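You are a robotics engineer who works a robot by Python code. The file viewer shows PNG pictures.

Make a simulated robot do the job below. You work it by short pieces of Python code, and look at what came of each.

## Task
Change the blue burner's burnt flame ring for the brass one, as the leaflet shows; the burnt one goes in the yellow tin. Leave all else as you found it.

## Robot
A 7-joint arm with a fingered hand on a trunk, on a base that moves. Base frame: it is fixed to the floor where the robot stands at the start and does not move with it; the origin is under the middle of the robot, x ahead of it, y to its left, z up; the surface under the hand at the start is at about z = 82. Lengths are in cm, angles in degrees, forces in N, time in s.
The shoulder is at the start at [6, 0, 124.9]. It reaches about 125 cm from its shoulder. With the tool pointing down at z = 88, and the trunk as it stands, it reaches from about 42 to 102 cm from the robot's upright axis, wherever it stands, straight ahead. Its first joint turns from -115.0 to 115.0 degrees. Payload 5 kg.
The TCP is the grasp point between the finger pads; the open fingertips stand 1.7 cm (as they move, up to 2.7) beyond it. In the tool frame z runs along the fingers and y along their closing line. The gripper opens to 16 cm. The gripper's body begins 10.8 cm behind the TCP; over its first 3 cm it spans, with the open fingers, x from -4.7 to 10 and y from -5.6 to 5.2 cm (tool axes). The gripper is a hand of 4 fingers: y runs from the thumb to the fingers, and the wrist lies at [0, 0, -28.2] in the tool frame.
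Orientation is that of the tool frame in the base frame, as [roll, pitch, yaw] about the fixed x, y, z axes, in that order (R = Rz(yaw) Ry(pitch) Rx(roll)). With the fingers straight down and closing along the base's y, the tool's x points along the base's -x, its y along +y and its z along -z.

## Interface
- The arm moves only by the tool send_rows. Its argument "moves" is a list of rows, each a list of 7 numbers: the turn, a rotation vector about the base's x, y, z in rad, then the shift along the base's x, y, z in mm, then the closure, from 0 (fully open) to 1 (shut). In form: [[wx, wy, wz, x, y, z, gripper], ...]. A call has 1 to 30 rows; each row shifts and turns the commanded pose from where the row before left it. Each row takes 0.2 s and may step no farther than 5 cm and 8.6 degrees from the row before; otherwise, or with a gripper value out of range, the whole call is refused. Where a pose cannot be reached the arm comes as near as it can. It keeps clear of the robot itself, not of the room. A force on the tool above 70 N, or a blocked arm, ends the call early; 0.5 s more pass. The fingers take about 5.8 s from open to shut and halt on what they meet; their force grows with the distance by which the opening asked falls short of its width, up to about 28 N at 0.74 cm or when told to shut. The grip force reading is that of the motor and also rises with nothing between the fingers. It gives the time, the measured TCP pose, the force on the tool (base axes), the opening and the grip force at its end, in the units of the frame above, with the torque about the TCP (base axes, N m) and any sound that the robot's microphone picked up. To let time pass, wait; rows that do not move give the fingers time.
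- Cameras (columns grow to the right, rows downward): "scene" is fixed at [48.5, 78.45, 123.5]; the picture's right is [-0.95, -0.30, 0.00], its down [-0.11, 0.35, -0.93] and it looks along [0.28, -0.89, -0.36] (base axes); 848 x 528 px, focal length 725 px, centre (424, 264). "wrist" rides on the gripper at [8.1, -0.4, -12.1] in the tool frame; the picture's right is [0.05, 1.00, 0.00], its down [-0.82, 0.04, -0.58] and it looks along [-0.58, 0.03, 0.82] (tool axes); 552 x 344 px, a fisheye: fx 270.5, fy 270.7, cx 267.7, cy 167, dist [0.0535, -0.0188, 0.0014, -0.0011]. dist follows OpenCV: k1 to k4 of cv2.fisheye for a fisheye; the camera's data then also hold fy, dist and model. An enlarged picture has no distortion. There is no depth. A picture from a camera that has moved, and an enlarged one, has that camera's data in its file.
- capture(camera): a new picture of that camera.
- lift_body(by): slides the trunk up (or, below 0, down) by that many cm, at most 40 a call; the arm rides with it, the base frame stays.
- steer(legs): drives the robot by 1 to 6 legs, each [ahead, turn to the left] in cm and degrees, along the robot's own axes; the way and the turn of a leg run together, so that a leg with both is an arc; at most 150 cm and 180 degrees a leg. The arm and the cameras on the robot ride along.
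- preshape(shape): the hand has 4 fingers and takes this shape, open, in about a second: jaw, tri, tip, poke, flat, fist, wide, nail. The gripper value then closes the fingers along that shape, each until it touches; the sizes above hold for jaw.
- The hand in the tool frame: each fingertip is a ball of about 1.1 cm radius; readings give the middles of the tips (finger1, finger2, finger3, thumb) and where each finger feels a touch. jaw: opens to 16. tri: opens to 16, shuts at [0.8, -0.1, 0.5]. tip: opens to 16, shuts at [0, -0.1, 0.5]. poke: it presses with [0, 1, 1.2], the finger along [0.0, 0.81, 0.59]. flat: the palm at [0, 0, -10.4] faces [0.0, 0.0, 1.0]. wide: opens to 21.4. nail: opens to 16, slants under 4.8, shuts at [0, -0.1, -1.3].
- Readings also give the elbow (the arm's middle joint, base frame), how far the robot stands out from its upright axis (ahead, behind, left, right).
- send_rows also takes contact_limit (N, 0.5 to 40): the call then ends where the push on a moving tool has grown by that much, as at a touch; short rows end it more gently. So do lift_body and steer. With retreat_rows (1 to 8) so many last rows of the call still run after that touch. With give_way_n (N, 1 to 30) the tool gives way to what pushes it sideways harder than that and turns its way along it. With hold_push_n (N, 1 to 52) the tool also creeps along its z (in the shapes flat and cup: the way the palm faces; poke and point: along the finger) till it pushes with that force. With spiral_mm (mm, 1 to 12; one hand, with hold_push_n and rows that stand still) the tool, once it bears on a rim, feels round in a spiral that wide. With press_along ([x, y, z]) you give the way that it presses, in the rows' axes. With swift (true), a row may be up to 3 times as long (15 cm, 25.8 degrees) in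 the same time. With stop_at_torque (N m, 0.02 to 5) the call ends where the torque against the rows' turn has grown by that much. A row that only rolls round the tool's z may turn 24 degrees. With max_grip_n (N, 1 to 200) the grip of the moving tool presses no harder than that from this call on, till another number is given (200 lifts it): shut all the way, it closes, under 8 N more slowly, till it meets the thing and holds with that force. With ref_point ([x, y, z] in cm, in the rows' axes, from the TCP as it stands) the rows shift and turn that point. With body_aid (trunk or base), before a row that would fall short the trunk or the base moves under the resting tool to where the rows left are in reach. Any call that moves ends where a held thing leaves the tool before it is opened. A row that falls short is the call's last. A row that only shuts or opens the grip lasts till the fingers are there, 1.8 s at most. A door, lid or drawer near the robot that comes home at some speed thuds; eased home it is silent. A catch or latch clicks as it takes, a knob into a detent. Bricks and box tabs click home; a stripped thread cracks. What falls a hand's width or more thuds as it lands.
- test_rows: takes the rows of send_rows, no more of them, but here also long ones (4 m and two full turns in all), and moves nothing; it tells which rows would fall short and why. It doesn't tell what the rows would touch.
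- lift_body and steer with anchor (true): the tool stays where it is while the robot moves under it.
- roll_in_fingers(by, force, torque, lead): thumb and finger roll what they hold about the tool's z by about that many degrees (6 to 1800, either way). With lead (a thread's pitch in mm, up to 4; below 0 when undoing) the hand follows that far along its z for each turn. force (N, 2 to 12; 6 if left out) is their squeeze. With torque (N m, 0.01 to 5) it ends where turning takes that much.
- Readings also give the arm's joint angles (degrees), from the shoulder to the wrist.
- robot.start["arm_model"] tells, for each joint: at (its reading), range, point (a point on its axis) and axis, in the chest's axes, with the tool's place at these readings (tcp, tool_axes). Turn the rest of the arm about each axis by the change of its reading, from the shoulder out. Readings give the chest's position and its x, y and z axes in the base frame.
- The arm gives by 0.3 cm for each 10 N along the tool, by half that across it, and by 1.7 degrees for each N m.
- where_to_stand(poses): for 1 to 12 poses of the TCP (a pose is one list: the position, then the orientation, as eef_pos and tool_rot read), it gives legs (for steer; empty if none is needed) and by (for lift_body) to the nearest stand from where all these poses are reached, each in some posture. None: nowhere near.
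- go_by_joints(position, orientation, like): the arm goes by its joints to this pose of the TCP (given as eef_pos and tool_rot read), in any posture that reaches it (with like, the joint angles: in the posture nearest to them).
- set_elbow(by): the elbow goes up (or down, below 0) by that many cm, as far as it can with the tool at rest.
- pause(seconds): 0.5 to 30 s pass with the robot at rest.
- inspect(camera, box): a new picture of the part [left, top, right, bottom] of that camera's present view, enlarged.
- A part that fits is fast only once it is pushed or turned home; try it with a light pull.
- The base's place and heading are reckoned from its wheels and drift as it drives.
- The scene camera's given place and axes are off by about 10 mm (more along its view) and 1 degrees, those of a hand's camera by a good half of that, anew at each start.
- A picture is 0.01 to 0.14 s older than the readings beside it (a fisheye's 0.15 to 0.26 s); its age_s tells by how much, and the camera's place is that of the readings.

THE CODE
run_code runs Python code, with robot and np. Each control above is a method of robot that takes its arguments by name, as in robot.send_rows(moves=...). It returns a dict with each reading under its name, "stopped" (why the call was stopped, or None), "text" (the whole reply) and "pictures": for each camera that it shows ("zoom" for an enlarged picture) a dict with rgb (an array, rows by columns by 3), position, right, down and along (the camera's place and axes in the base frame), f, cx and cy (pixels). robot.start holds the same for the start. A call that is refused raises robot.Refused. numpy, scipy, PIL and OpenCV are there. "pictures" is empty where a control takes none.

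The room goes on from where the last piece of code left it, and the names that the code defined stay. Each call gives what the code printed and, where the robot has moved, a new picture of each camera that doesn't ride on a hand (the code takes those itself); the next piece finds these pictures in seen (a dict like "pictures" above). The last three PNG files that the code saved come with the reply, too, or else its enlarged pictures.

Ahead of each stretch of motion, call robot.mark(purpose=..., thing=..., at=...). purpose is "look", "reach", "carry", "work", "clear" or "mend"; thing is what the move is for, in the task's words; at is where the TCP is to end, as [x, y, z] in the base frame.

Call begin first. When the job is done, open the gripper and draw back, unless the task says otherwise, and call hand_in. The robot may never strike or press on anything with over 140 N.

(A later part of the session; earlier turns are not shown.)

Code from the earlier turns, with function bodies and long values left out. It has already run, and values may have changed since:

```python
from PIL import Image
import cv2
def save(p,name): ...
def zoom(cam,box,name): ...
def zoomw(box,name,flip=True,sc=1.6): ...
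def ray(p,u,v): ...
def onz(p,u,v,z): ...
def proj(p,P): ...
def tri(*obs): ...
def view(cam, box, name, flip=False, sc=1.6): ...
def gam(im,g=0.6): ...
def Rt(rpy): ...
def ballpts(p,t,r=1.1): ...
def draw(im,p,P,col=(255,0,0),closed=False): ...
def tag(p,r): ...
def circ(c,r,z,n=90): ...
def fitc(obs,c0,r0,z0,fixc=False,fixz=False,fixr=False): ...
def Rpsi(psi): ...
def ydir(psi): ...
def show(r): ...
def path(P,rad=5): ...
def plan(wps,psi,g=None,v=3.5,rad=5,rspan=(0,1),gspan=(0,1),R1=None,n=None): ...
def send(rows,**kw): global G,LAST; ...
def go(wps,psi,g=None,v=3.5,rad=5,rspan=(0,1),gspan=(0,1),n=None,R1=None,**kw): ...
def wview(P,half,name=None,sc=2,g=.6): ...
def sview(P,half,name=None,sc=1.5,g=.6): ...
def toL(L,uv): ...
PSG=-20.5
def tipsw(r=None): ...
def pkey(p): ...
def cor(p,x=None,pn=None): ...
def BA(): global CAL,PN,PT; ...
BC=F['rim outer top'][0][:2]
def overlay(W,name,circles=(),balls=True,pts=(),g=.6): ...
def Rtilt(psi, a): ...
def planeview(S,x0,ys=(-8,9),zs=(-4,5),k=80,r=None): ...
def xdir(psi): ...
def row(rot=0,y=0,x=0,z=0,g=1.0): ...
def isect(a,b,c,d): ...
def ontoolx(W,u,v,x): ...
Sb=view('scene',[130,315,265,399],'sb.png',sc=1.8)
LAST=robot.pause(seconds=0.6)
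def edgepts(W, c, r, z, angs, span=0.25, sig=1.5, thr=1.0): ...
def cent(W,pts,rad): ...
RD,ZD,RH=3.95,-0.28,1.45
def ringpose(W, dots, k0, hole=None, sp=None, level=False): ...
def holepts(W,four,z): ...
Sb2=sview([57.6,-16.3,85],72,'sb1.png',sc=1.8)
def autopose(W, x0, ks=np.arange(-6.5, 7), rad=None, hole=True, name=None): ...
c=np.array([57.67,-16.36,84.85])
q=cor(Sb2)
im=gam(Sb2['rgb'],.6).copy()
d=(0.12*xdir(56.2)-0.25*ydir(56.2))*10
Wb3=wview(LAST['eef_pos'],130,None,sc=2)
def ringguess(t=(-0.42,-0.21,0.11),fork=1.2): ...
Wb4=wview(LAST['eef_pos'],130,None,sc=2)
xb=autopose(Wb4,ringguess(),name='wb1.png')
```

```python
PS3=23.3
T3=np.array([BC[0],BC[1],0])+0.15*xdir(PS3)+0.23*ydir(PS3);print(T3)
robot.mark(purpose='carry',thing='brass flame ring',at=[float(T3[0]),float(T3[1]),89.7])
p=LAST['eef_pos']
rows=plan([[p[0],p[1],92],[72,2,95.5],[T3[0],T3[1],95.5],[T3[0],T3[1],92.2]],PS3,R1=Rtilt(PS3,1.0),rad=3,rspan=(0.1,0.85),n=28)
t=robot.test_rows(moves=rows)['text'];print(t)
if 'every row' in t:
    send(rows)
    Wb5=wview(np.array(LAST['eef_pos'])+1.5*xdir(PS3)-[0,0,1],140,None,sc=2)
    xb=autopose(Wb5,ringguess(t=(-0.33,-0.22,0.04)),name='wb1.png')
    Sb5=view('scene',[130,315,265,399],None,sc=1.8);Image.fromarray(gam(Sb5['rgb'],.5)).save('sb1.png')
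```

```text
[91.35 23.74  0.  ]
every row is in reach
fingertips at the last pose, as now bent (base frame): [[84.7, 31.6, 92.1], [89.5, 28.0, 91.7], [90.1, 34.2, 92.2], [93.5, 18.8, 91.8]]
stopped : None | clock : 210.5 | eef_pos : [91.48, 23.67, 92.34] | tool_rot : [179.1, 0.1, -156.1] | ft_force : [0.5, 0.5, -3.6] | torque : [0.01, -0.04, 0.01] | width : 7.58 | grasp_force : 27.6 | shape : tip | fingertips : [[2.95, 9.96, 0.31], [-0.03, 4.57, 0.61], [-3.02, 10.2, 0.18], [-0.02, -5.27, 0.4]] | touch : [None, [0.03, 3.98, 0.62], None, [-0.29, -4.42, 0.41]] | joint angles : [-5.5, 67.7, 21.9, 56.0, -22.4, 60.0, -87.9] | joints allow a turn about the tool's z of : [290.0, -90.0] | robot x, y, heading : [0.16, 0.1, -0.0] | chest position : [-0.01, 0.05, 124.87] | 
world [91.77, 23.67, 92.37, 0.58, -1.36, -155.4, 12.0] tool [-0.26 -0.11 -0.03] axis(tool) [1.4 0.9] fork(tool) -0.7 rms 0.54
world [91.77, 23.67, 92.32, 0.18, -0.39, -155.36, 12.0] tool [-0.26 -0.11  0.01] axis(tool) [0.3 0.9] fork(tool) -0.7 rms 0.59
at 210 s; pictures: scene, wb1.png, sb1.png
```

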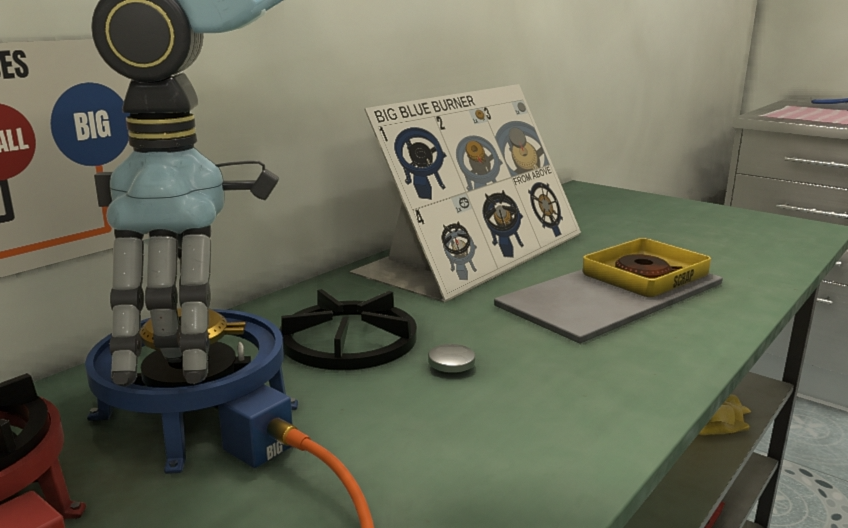

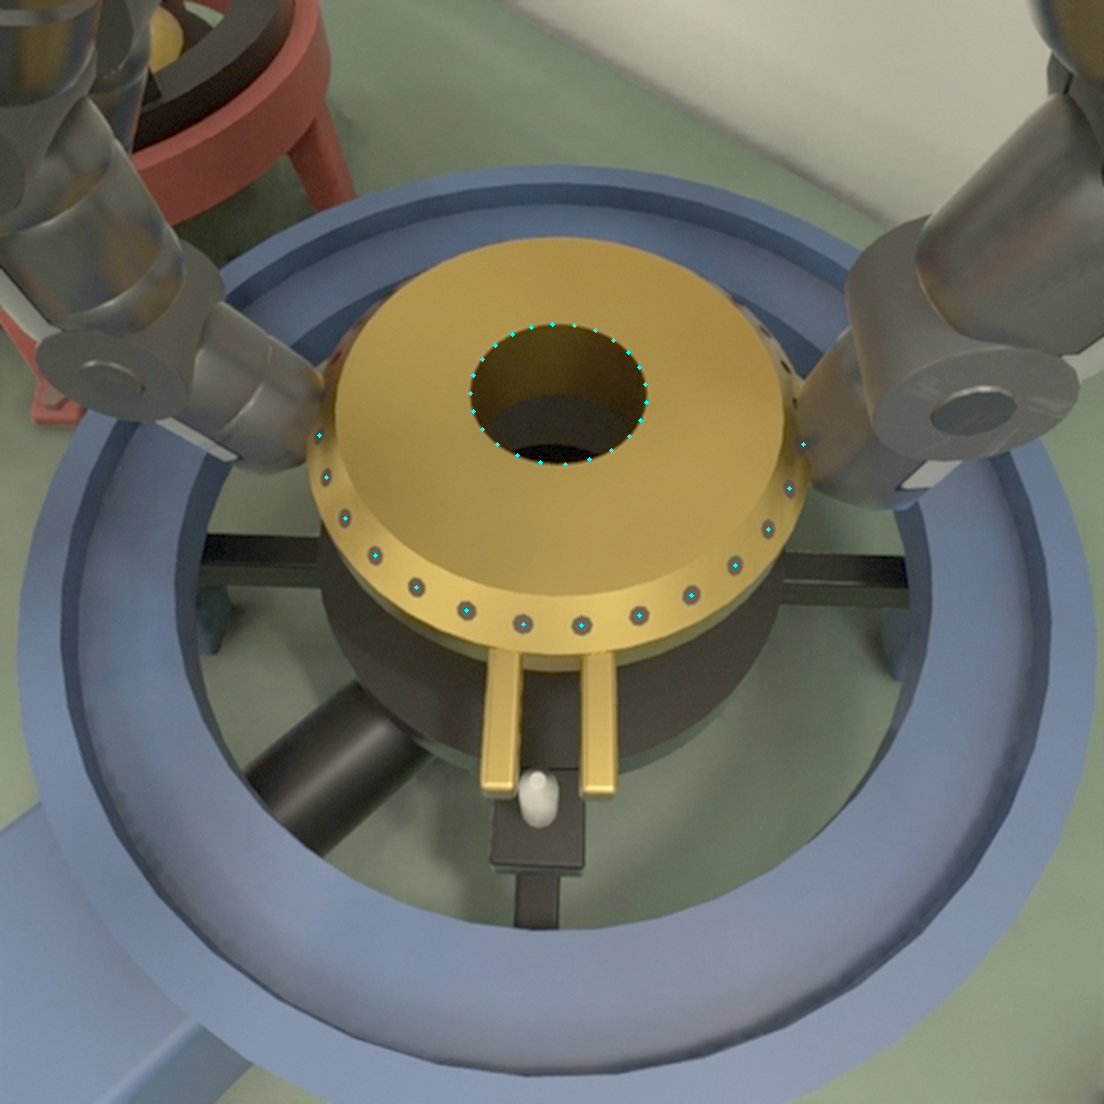

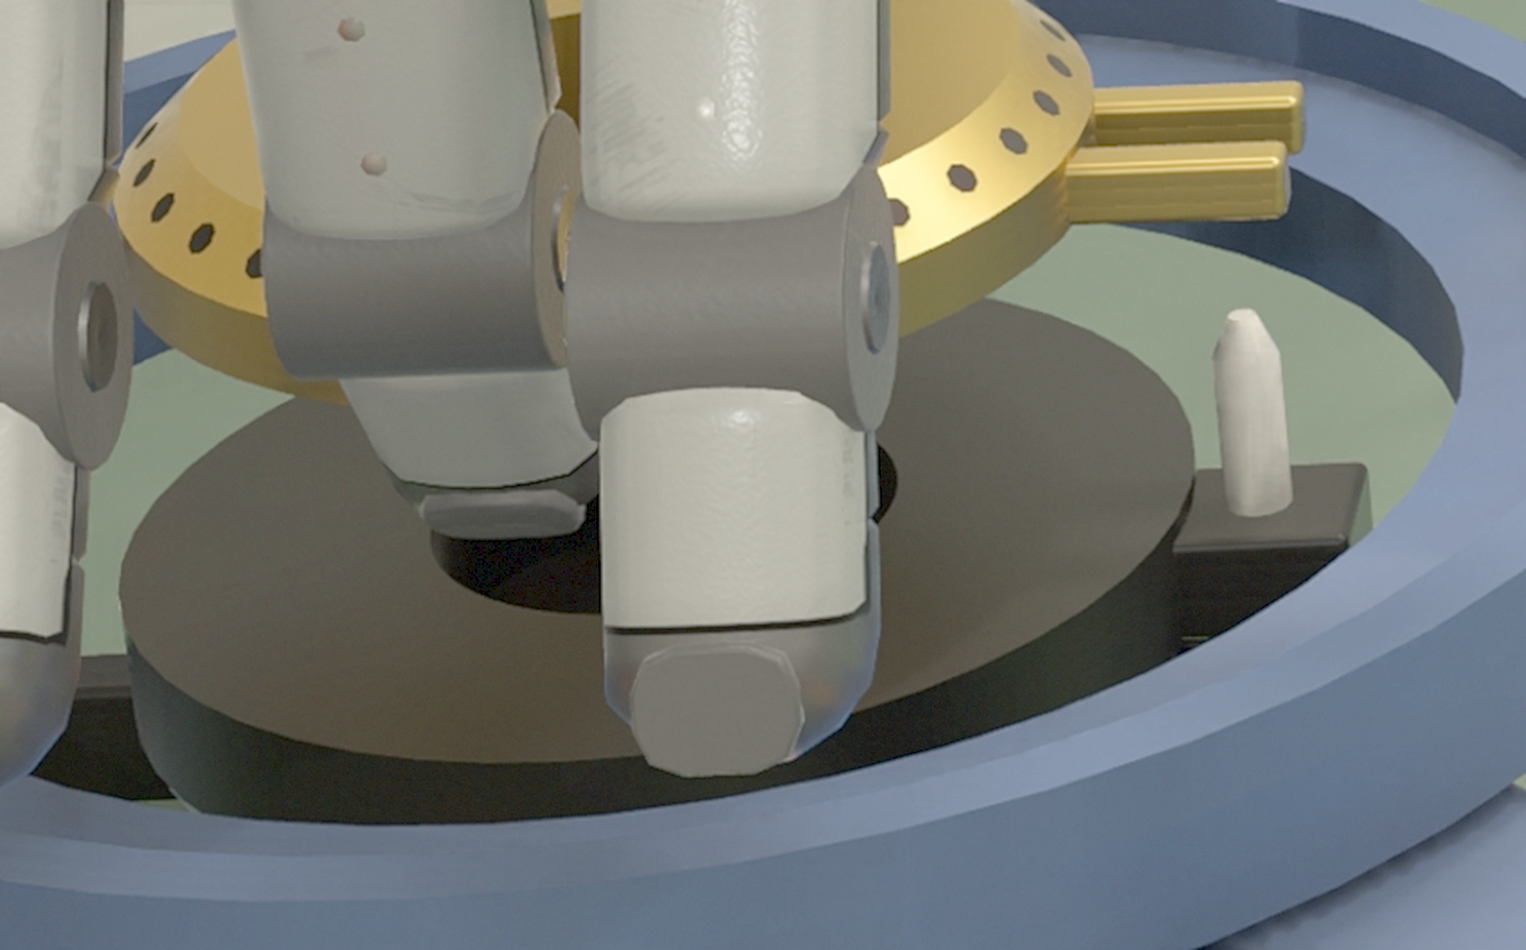

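```python
Sbg=dict(Sb)
ph=edgepts(Sb,BC,2.02,88.09,np.arange(0,360,10),span=.15,thr=.4)
hs,e=fitc([(Sb,ph)],BC,2.0,88.09,fixz=True);print('seat hole (scene)',hs,e,len(ph))
pb=edgepts(Sb,BC,4.67,88.09,np.arange(0,360,10),span=.12,thr=.4)
bs,e=fitc([(Sb,pb)],BC,4.67,88.09,fixz=True);print('body (scene)',bs,e)
def burner_w(W,c0=None,name=None):
    c=np.array(BC[:2] if c0 is None else c0[:2]);z=89.6
    a0=np.degrees(np.arctan2(W['tR'][1,0],W['tR'][0,0]))
    angs=a0+np.r_[np.arange(-80,-24,4),np.arange(28,82,4),np.arange(132,232,4)]
    for span in (.35,.1):
        pts=edgepts(W,c,9.56,z,angs,span=span,thr=.6)
        pts=pts[(pts.min(1)>12)&(pts.max(1)<W['rgb'].shape[0]-12)]
        x,e=fitc([(W,pts)],np.r_[c,0],9.56,z,fixr=True);c=x[:2];z=x[3]
    print('rim (wrist)',x,e,len(pts))
    if name:
        im=gam(W['rgb'],.6).copy()
        for u,v in pts: cv2.circle(im,(int(round(u)),int(round(v))),2,(255,0,0),-1)
        q=cor(W);dz=z-89.6
        for r,zz in ((7.23,88.9),(4.67,88.09),(2.02,88.09)): draw(im,q,circ(c,r,zz+dz),(0,255,255))
        Image.fromarray(im).save(name)
    return x
xr=burner_w(Wb5,name='wb1.png')
xb=autopose(Wb5,xb[:6],ks=np.arange(-5.5,6))
dS=np.array([(143,172),(162,207),(201,238),(962,177),(1013,140),(1046,102),(1059,66),(1052,31)],float)
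for z in (92.0,92.2,92.4):
    x,e=fitc([(Sb5,dS)],BC,3.9,z,fixz=True);d=np.r_[x[:2]-hs[:2],0];print(x,e,'off tool x,y',round(d@xdir(23.9),2),round(d@ydir(23.9),2))
o=cor(Wb5)['position']
for rd in (3.95,3.9,3.87):
    c=o+(xb[:3]-o)*rd/RD;d=np.r_[c[:2]-xr[:2],0];print(rd,c,'off',round(d@xdir(23.9),2),round(d@ydir(23.9),2),'top over rim',round(c[2]-xr[3],2))
pin=onz(cor(Wb5),538,778,89.77+xr[3]-89.6);print(pin,np.degrees(np.arctan2(pin[1]-xr[1],pin[0]-xr[0])),np.hypot(pin[1]-xr[1],pin[0]-xr[0]))
```

```text
seat hole (scene) [91.59 23.6   2.04 88.09] 0.003 36
body (scene) [91.59 23.61  4.7  88.09] 0.01
rim (wrist) [91.53 23.74  9.56 89.58] 0.012 50
world [91.77, 23.68, 92.33, 0.74, -0.59, -155.18, 12.0] tool [-0.27 -0.11  0.01] axis(tool) [0.7 0.5] fork(tool) -0.9 rms 0.09
world [91.77, 23.68, 92.31, 0.54, -0.16, -155.17, 12.0] tool [-0.27 -0.11  0.03] axis(tool) [0.3 0.5] fork(tool) -0.9 rms 0.21
[91.9  23.3   3.93 92.  ] 0.015 off tool x,y -0.16 -0.4
[91.62 23.66  3.91 92.2 ] 0.015 off tool x,y -0.05 0.05
[91.33 24.02  3.88 92.4 ] 0.015 off tool x,y 0.07 0.49
3.95 [91.77 23.68 92.31] off -0.2 -0.15 top over rim 2.73
3.9 [91.67 23.64 92.45] off -0.09 -0.15 top over rim 2.87
3.87 [91.61 23.61 92.53] off -0.02 -0.16 top over rim 2.95
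[86.75 21.56 89.75] -155.4925005581496 5.257238070812899
at 210 s; pictures: wb1.png
```

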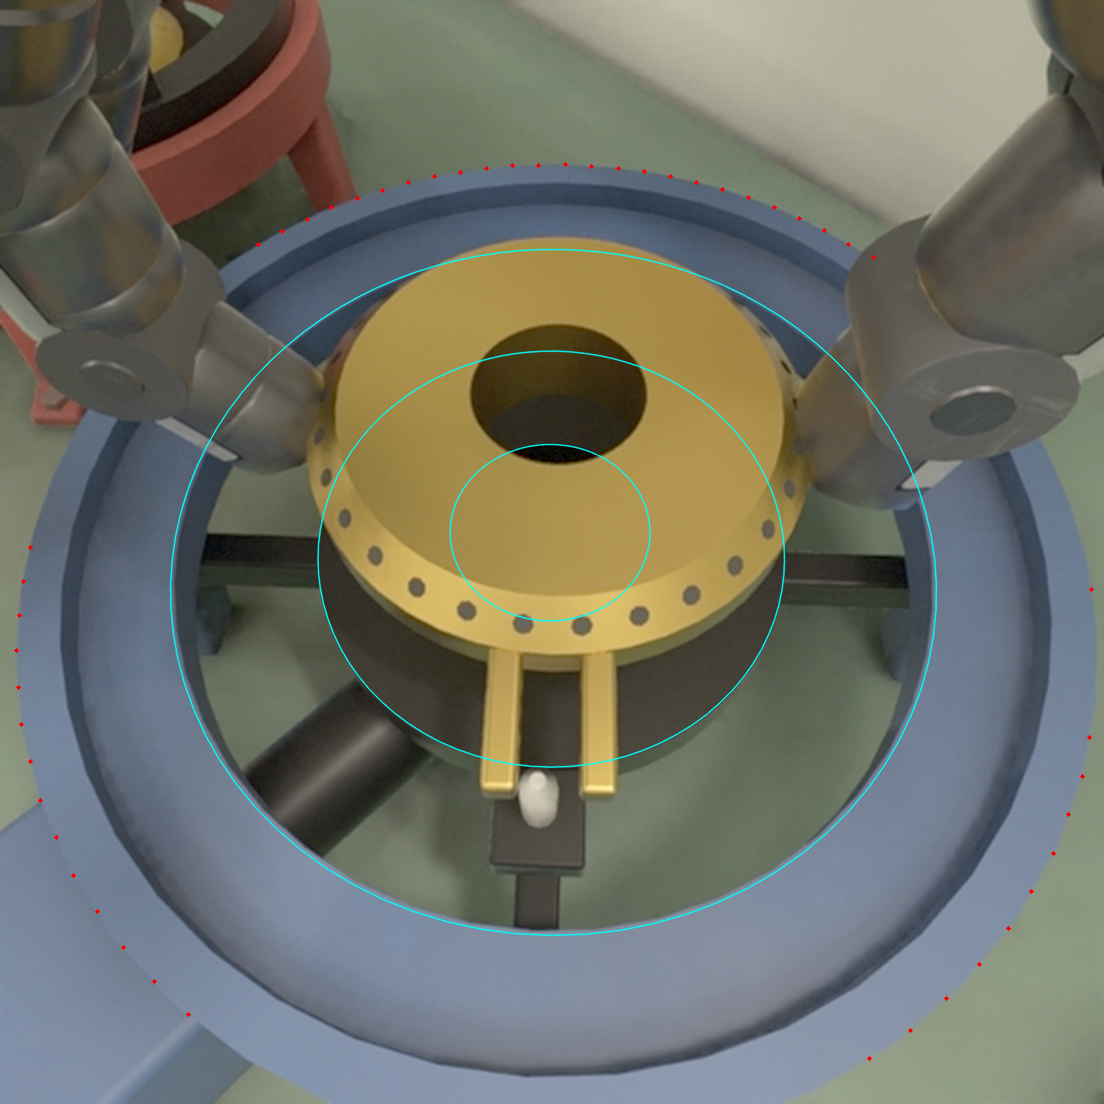

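```python
def check_ring(name='wb1.png',scene=True):
    global xb,xr
    W=wview(np.array(LAST['eef_pos'])+1.5*xdir(PS3)-[0,0,1],165,None,sc=2)
    xr=burner_w(W,xr,name=name)
    xb=autopose(W,ringguess(t=(-0.3,-0.18,0.04),fork=0.9),ks=np.arange(-4.5,5))
    o=cor(W)['position'];c=o+(xb[:3]-o)*3.91/RD;d=np.r_[c[:2]-xr[:2],0]
    print('off tool',round(d@xdir(23.9),2),round(d@ydir(23.9),2),'world',d,'over seat',round(c[2]-xr[3]+0.17,2))
    if scene:
        S=view('scene',[130,315,265,399],None,sc=1.8);Image.fromarray(gam(S['rgb'],.5)).save('sb1.png')
    return d,W
d=(0.1*xdir(23.9)+0.15*ydir(23.9))*10
send([[0,0,0,float(d[0]*f),float(d[1]*f),z,1.0] for f,z in ((.4,-4),(.4,-6),(.2,-5),(0,-3))])
off,Wb6=check_ring()
```

```text
stopped : None | clock : 211.7 | eef_pos : [91.3, 23.77, 90.57] | tool_rot : [179.1, 0.1, -156.1] | ft_force : [0.5, 0.2, -3.3] | torque : [-0.02, -0.01, 0.03] | width : 7.58 | grasp_force : 28.1 | shape : tip | fingertips : [[2.95, 9.96, 0.31], [-0.03, 4.57, 0.61], [-3.02, 10.2, 0.18], [-0.02, -5.27, 0.4]] | touch : [None, [-0.01, 3.96, 0.63], None, [-0.23, -4.38, 0.43]] | joint angles : [-5.6, 68.8, 21.7, 56.1, -22.6, 58.7, -87.7] | joints allow a turn about the tool's z of : [290.0, -90.0] | robot x, y, heading : [0.16, 0.1, -0.0] | chest position : [-0.02, 0.06, 124.87] | 
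rim (wrist) [91.59 23.74  9.56 89.53] 0.009 53
world [91.65, 23.77, 90.49, 0.57, -0.43, -155.08, 12.0] tool [-0.32 -0.14  0.08] axis(tool) [0.5 0.6] fork(tool) -1.0 rms 0.04
world [91.66, 23.77, 90.47, 0.42, -0.08, -155.07, 12.0] tool [-0.33 -0.14  0.1 ] axis(tool) [0.1 0.5] fork(tool) -1.0 rms 0.32
off tool 0.01 0.01 world [-0.01 -0.    0.  ] over seat 1.22
at 212 s; pictures: scene, wb1.png, sb1.png
```

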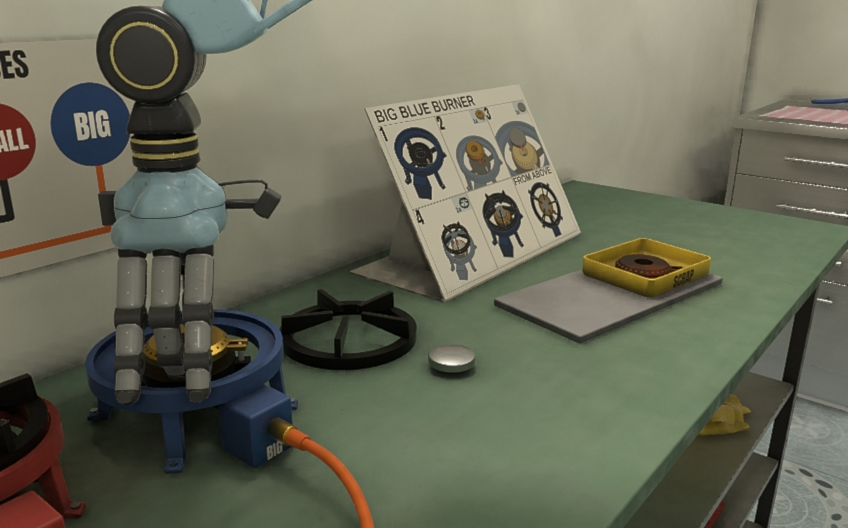

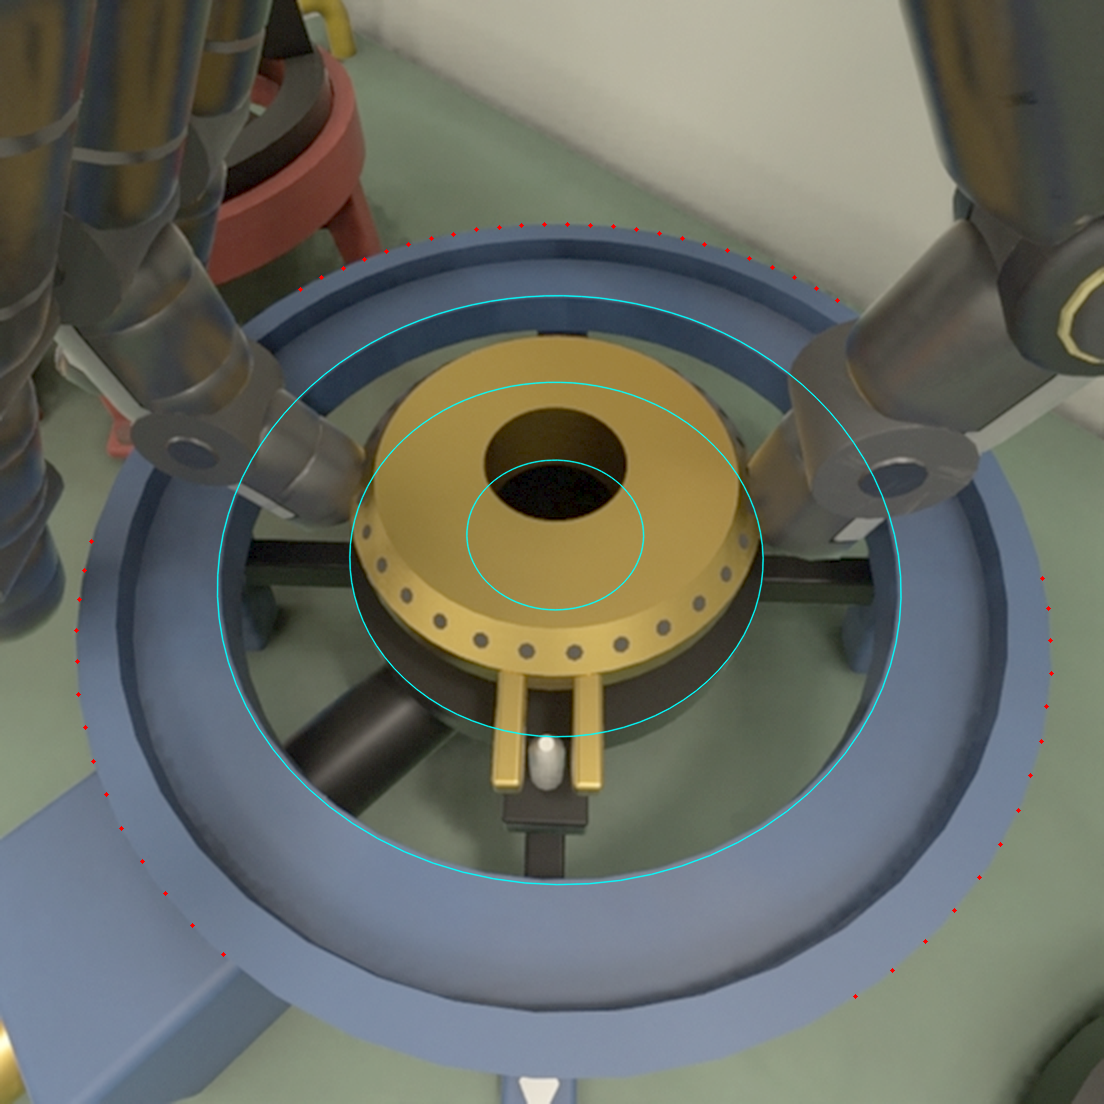

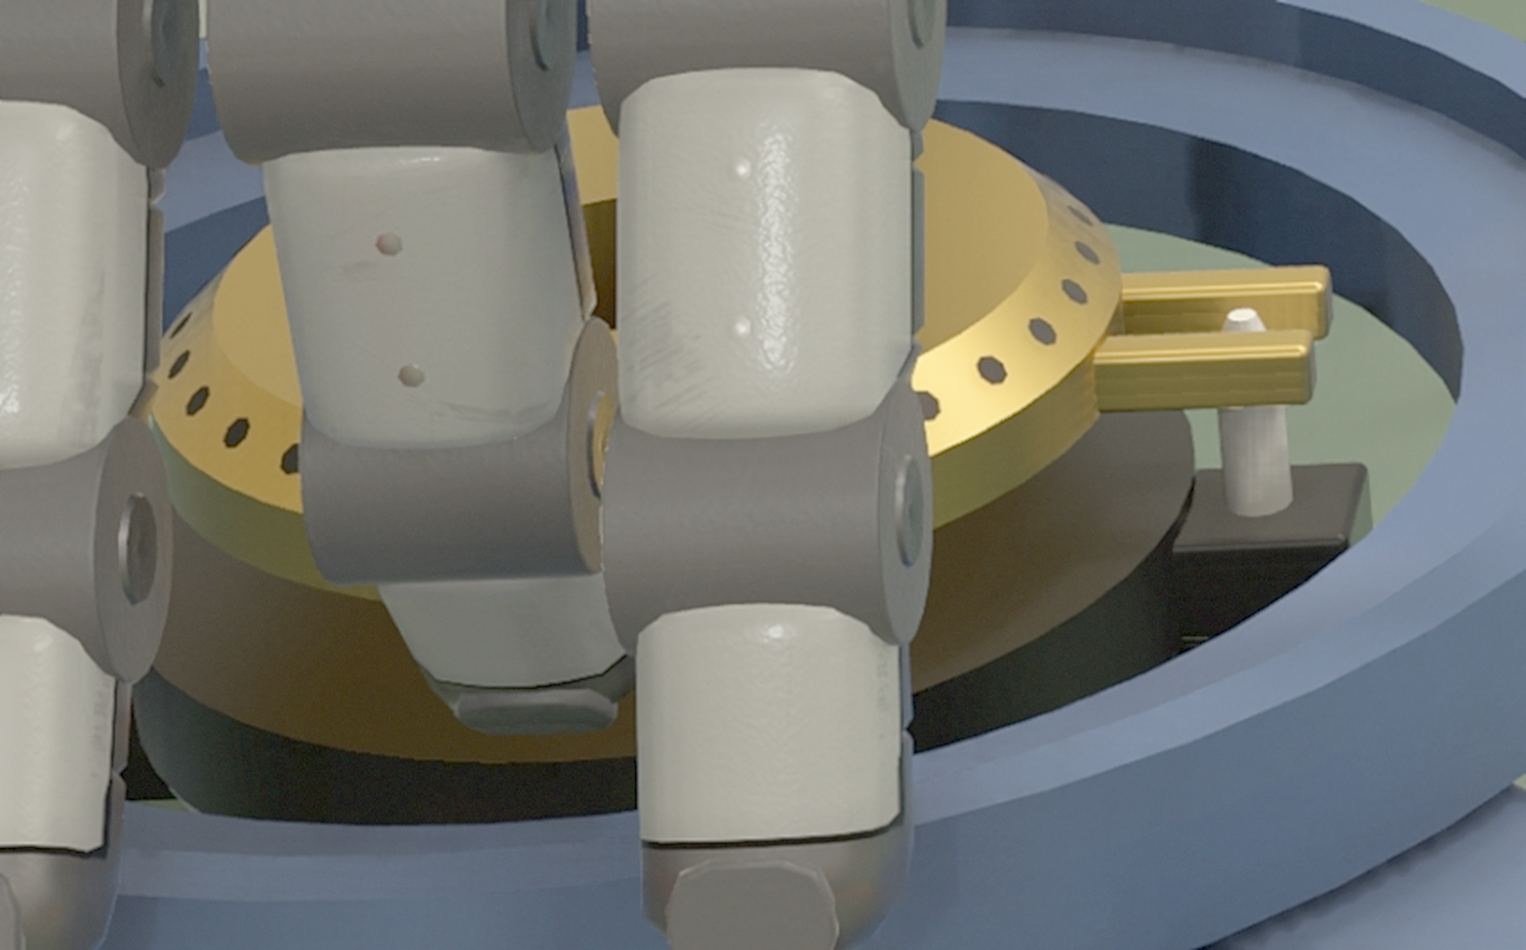

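```python
send([[0,0,0,0,0,z,1.0] for z in (-2,-2,-1.5,-1.2,-1.2,-1.2,-1.2,-1.2)],contact_limit=5)
off,Wb7=check_ring()
```

```text
stopped : None | clock : 213.5 | eef_pos : [91.3, 23.7, 89.54] | tool_rot : [178.9, -0.1, -156.1] | ft_force : [0.1, 0.3, 0.8] | torque : [0.03, 0.0, -0.03] | width : 7.58 | grasp_force : 28.0 | shape : tip | fingertips : [[2.95, 9.96, 0.31], [-0.03, 4.57, 0.61], [-2.99, 10.27, 0.21], [-0.02, -5.27, 0.4]] | touch : [[2.8, 8.84, -0.09], [-0.02, 4.0, 0.61], [-2.89, 8.81, 0.02], [-0.16, -4.41, 0.37]] | joint angles : [-5.6, 69.7, 21.6, 55.7, -22.7, 58.3, -87.9] | joints allow a turn about the tool's z of : [290.0, -90.0] | robot x, y, heading : [0.16, 0.1, -0.0] | chest position : [-0.05, 0.05, 124.87] | 
rim (wrist) [91.6  23.67  9.56 89.51] 0.023 53
world [91.7, 23.67, 89.48, 0.72, -0.4, -155.05, 12.0] tool [-0.35 -0.2   0.06] axis(tool) [0.8 0.6] fork(tool) -1.1 rms 0.05
world [91.7, 23.67, 89.46, 0.54, -0.02, -155.05, 12.0] tool [-0.36 -0.2   0.08] axis(tool) [0.3 0.6] fork(tool) -1.1 rms 0.29
off tool -0.01 -0.05 world [ 0.02 -0.04  0.  ] over seat 0.23
at 213 s; pictures: scene, wb1.png, sb1.png
```

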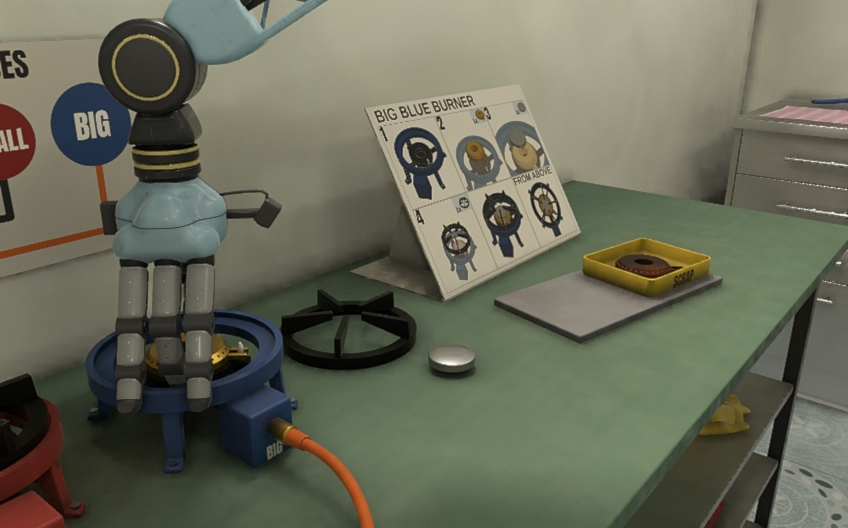

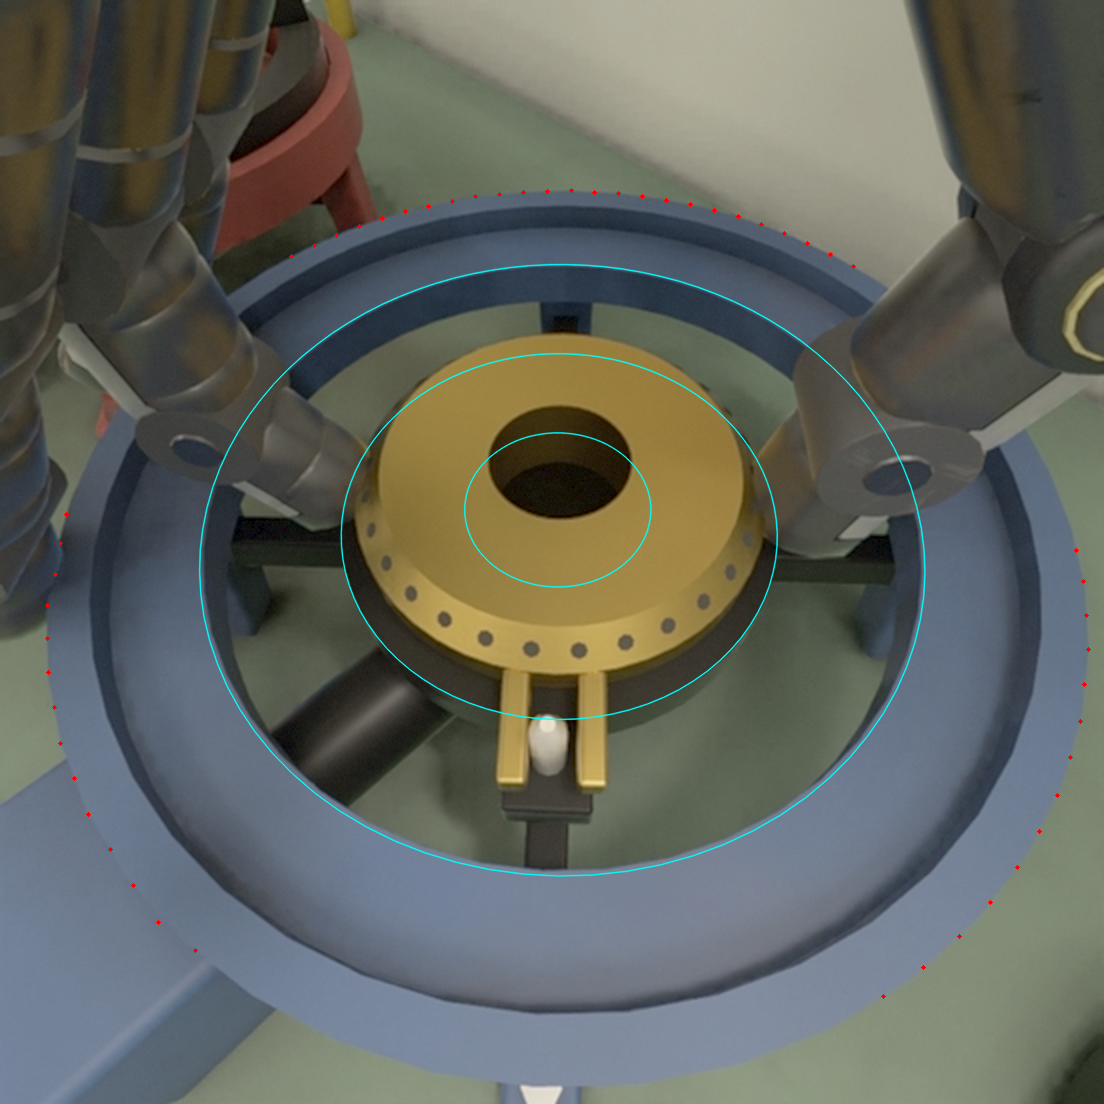

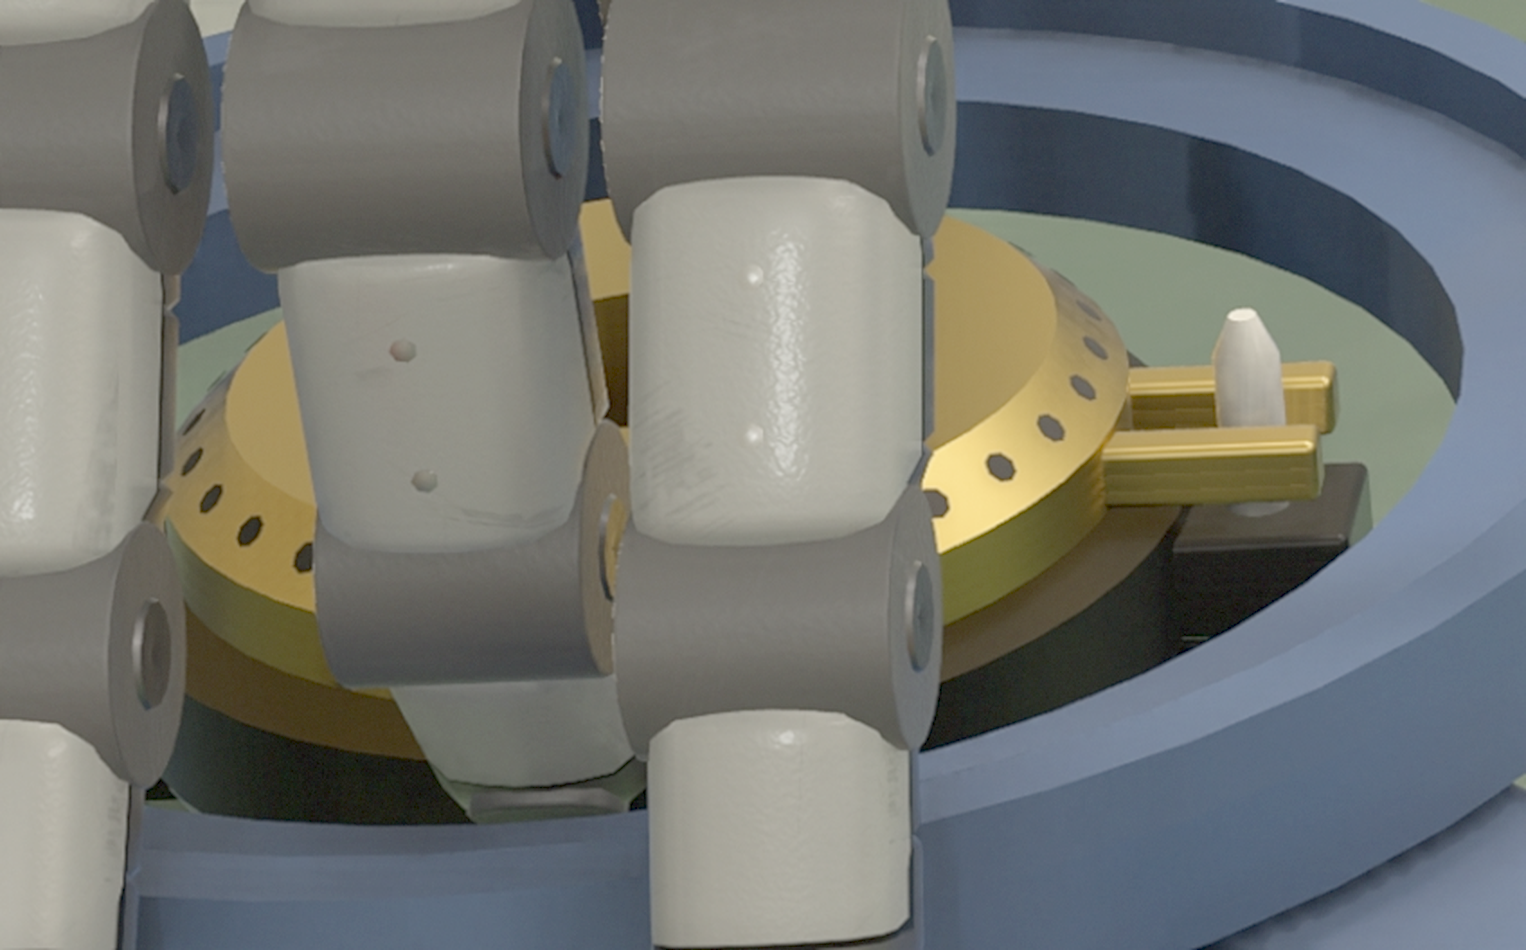

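```python
robot.mark(purpose='clear',thing='brass flame ring',at=[91.3,23.7,89.6])
send([[0,0,0,0,0,0,0.44]])
off,Wb8=check_ring()
Sc=sview([68.45,5.1,83],50,'sc.png',sc=1.8)
print(Sc['f'],Sc['rgb'].shape)
```

```text
stopped : None | clock : 215.8 | eef_pos : [91.27, 23.81, 89.54] | tool_rot : [178.9, 0.1, -156.2] | ft_force : [-0.6, 0.9, -0.6] | mean force : [-0.5, 0.1, -0.25] | torque : [-0.01, -0.02, 0.0] | width : 9.05 | grasp_force : 0.1 | shape : tip | fingertips : [[3.05, 12.42, -1.39], [0.0, 5.67, 0.67], [-2.98, 11.91, -0.99], [-0.04, -5.77, 0.38]] | joint angles : [-5.7, 69.6, 21.6, 55.7, -22.7, 58.3, -87.8] | joints allow a turn about the tool's z of : [290.0, -90.0] | robot x, y, heading : [0.16, 0.1, -0.0] | chest position : [-0.03, 0.05, 124.87] | 
rim (wrist) [91.53 23.56  9.56 89.63] 0.009 47
world [91.65, 23.61, 89.33, 0.15, -0.11, -154.86, 12.0] tool [-0.26 -0.34  0.2 ] axis(tool) [0.1 1. ] fork(tool) -1.3 rms 0.04
world [91.65, 23.61, 89.31, -0.12, 0.36, -154.88, 12.0] tool [-0.27 -0.34  0.23] axis(tool) [-0.5  1.1] fork(tool) -1.3 rms 0.31
off tool -0.04 0.0 world [0.04 0.02 0.  ] over seat -0.04
11071.44 (950, 1526, 3)
at 216 s; pictures: scene, wb1.png, sb1.png, sc.png
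```

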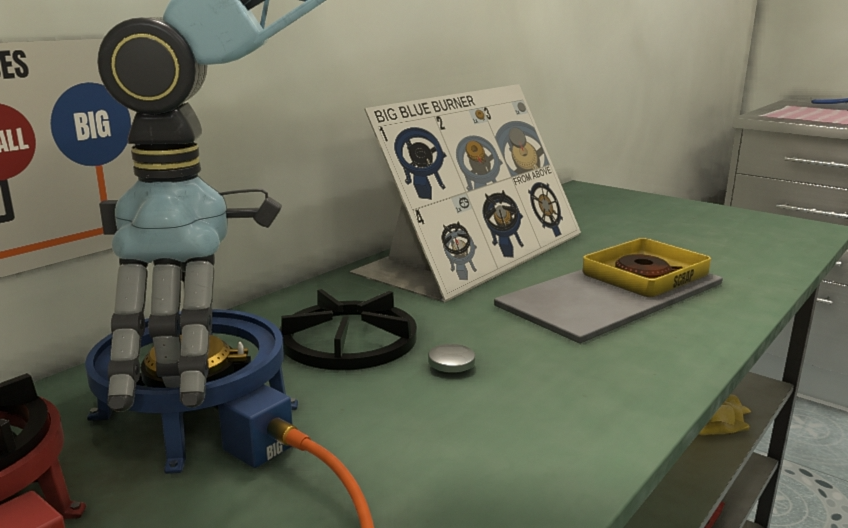

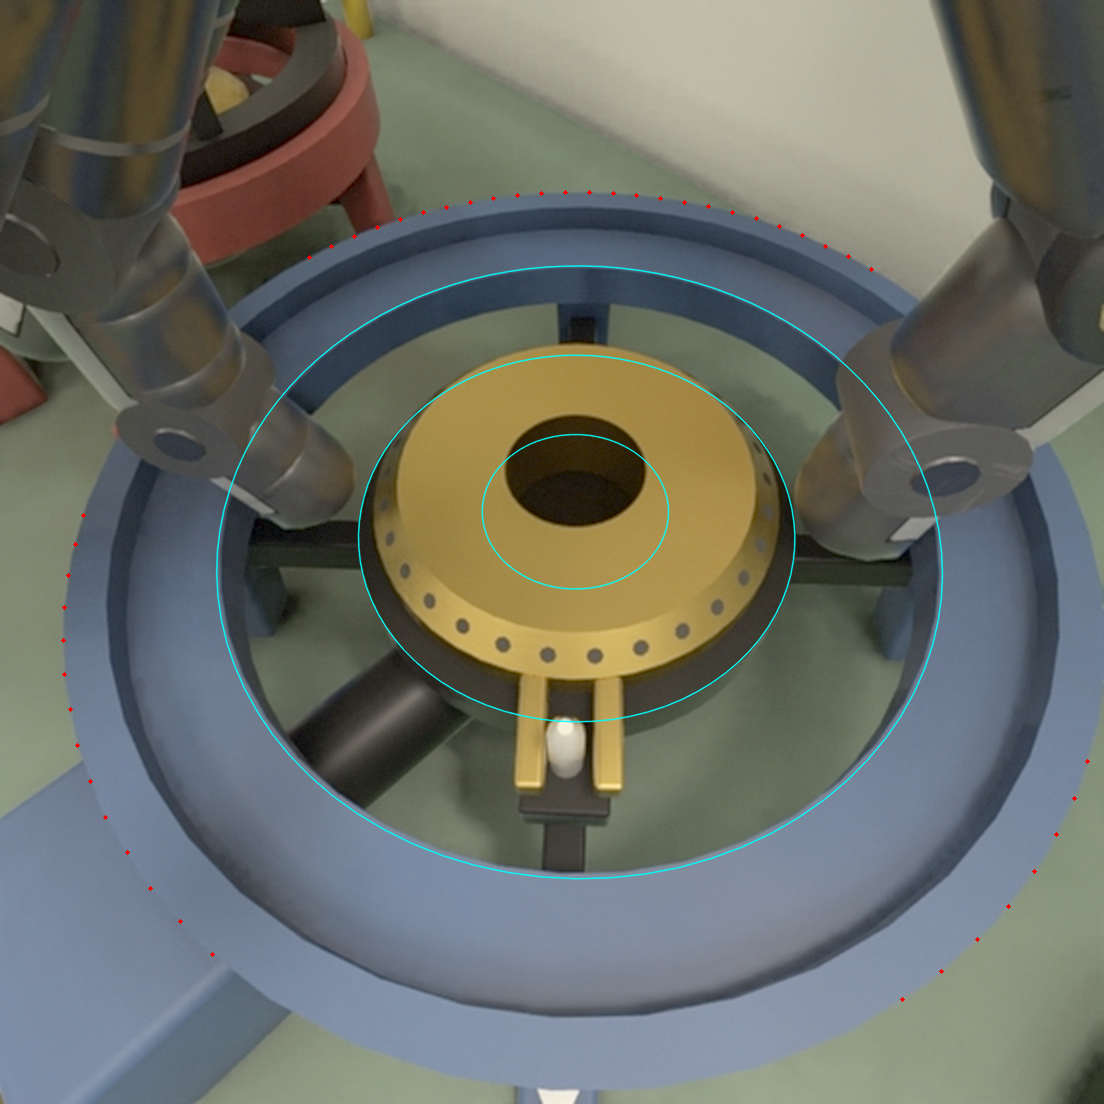

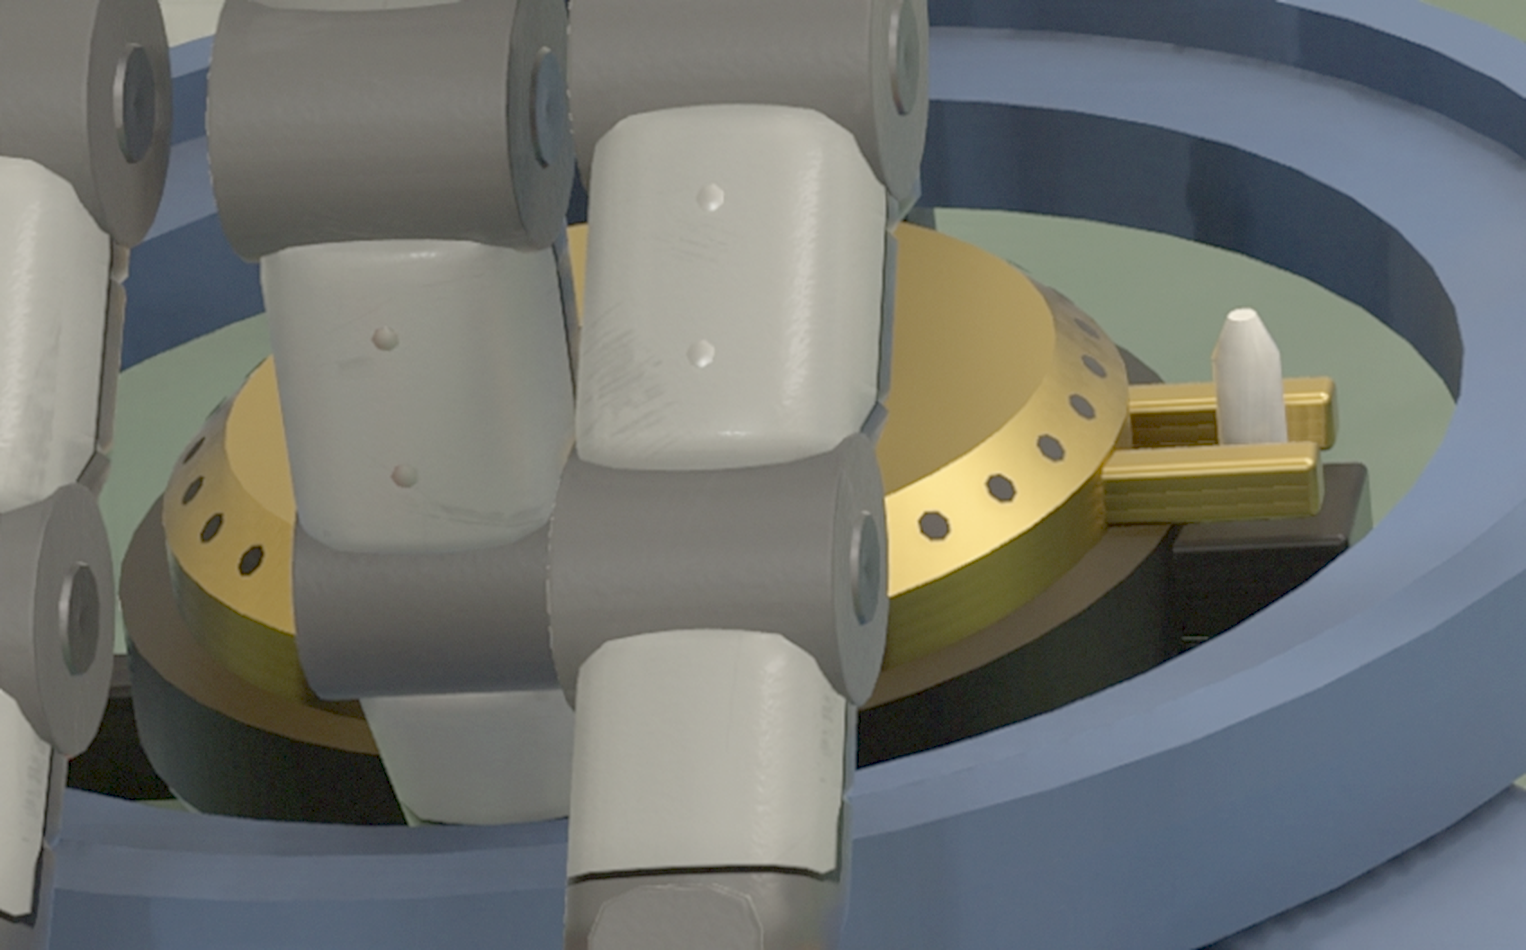

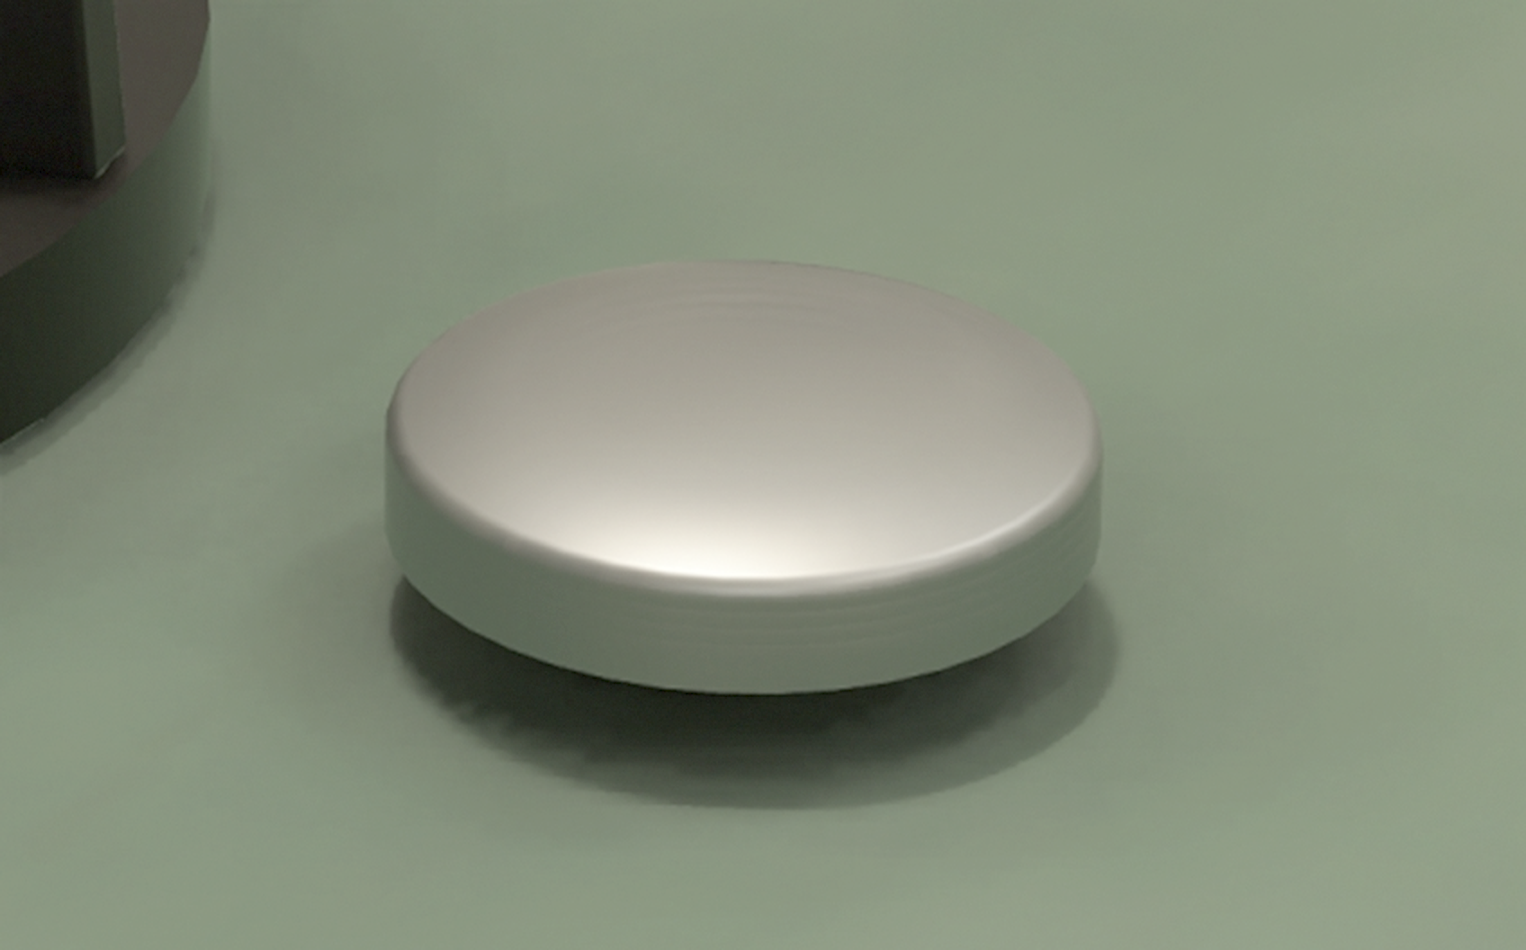

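```python
CP=np.array([68.45,5.1,83.6])
T4=CP+0.15*ydir(PSG)
robot.mark(purpose='reach',thing='burner cap',at=[float(T4[0]),float(T4[1]),84.1])
p=LAST['eef_pos']
rows=plan([[p[0],p[1],95.0],[T4[0]+6,T4[1]+5,94.5],[T4[0],T4[1],91],[T4[0],T4[1],86.8]],PSG,g=0.57,R1=Rtilt(PSG,1.0),rad=2.5,rspan=(0.15,0.9),gspan=(0.2,0.7),v=2.8)
t=robot.test_rows(moves=rows)['text'];print(t)
if 'every row' in t:
    send(rows)
    Wc1=wview(CP,110,None,sc=2)
    overlay(Wc1,'wb1.png',circles=[(CP,2.8,83.6),(CP,2.8,82.8)],balls=True)
    Sc1=sview([68.45,5.1,84.5],75,'sc.png',sc=1.8)
    Sr=view('scene',[130,315,265,399],None,sc=1.8);Image.fromarray(gam(Sr['rgb'],.6)).save('sb1.png')
```

```text
every row is in reach
fingertips at the last pose, as now bent (base frame): [[70.1, 17.9, 88.1], [70.5, 10.5, 86.1], [75.5, 15.3, 87.7], [66.4, -0.2, 86.1]]
stopped : None | clock : 219.7 | eef_pos : [68.48, 5.15, 86.37] | tool_rot : [179.1, 0.0, 159.4] | ft_force : [0.7, -0.2, 0.0] | torque : [-0.02, 0.01, 0.03] | width : 6.84 | grasp_force : 0.2 | shape : tip | fingertips : [[3.0, 12.54, -1.51], [-0.09, 4.5, 0.64], [-2.97, 12.02, -1.02], [0.01, -4.63, 0.41]] | joint angles : [2.7, 48.5, 9.0, 108.2, -14.4, 24.1, -52.9] | joints allow a turn about the tool's z of : [290.0, -160.0] | robot x, y, heading : [0.16, 0.1, -0.0] | chest position : [-0.04, 0.05, 124.87] |
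at 220 s; pictures: scene, wb1.png, sc.png, sb1.png
```

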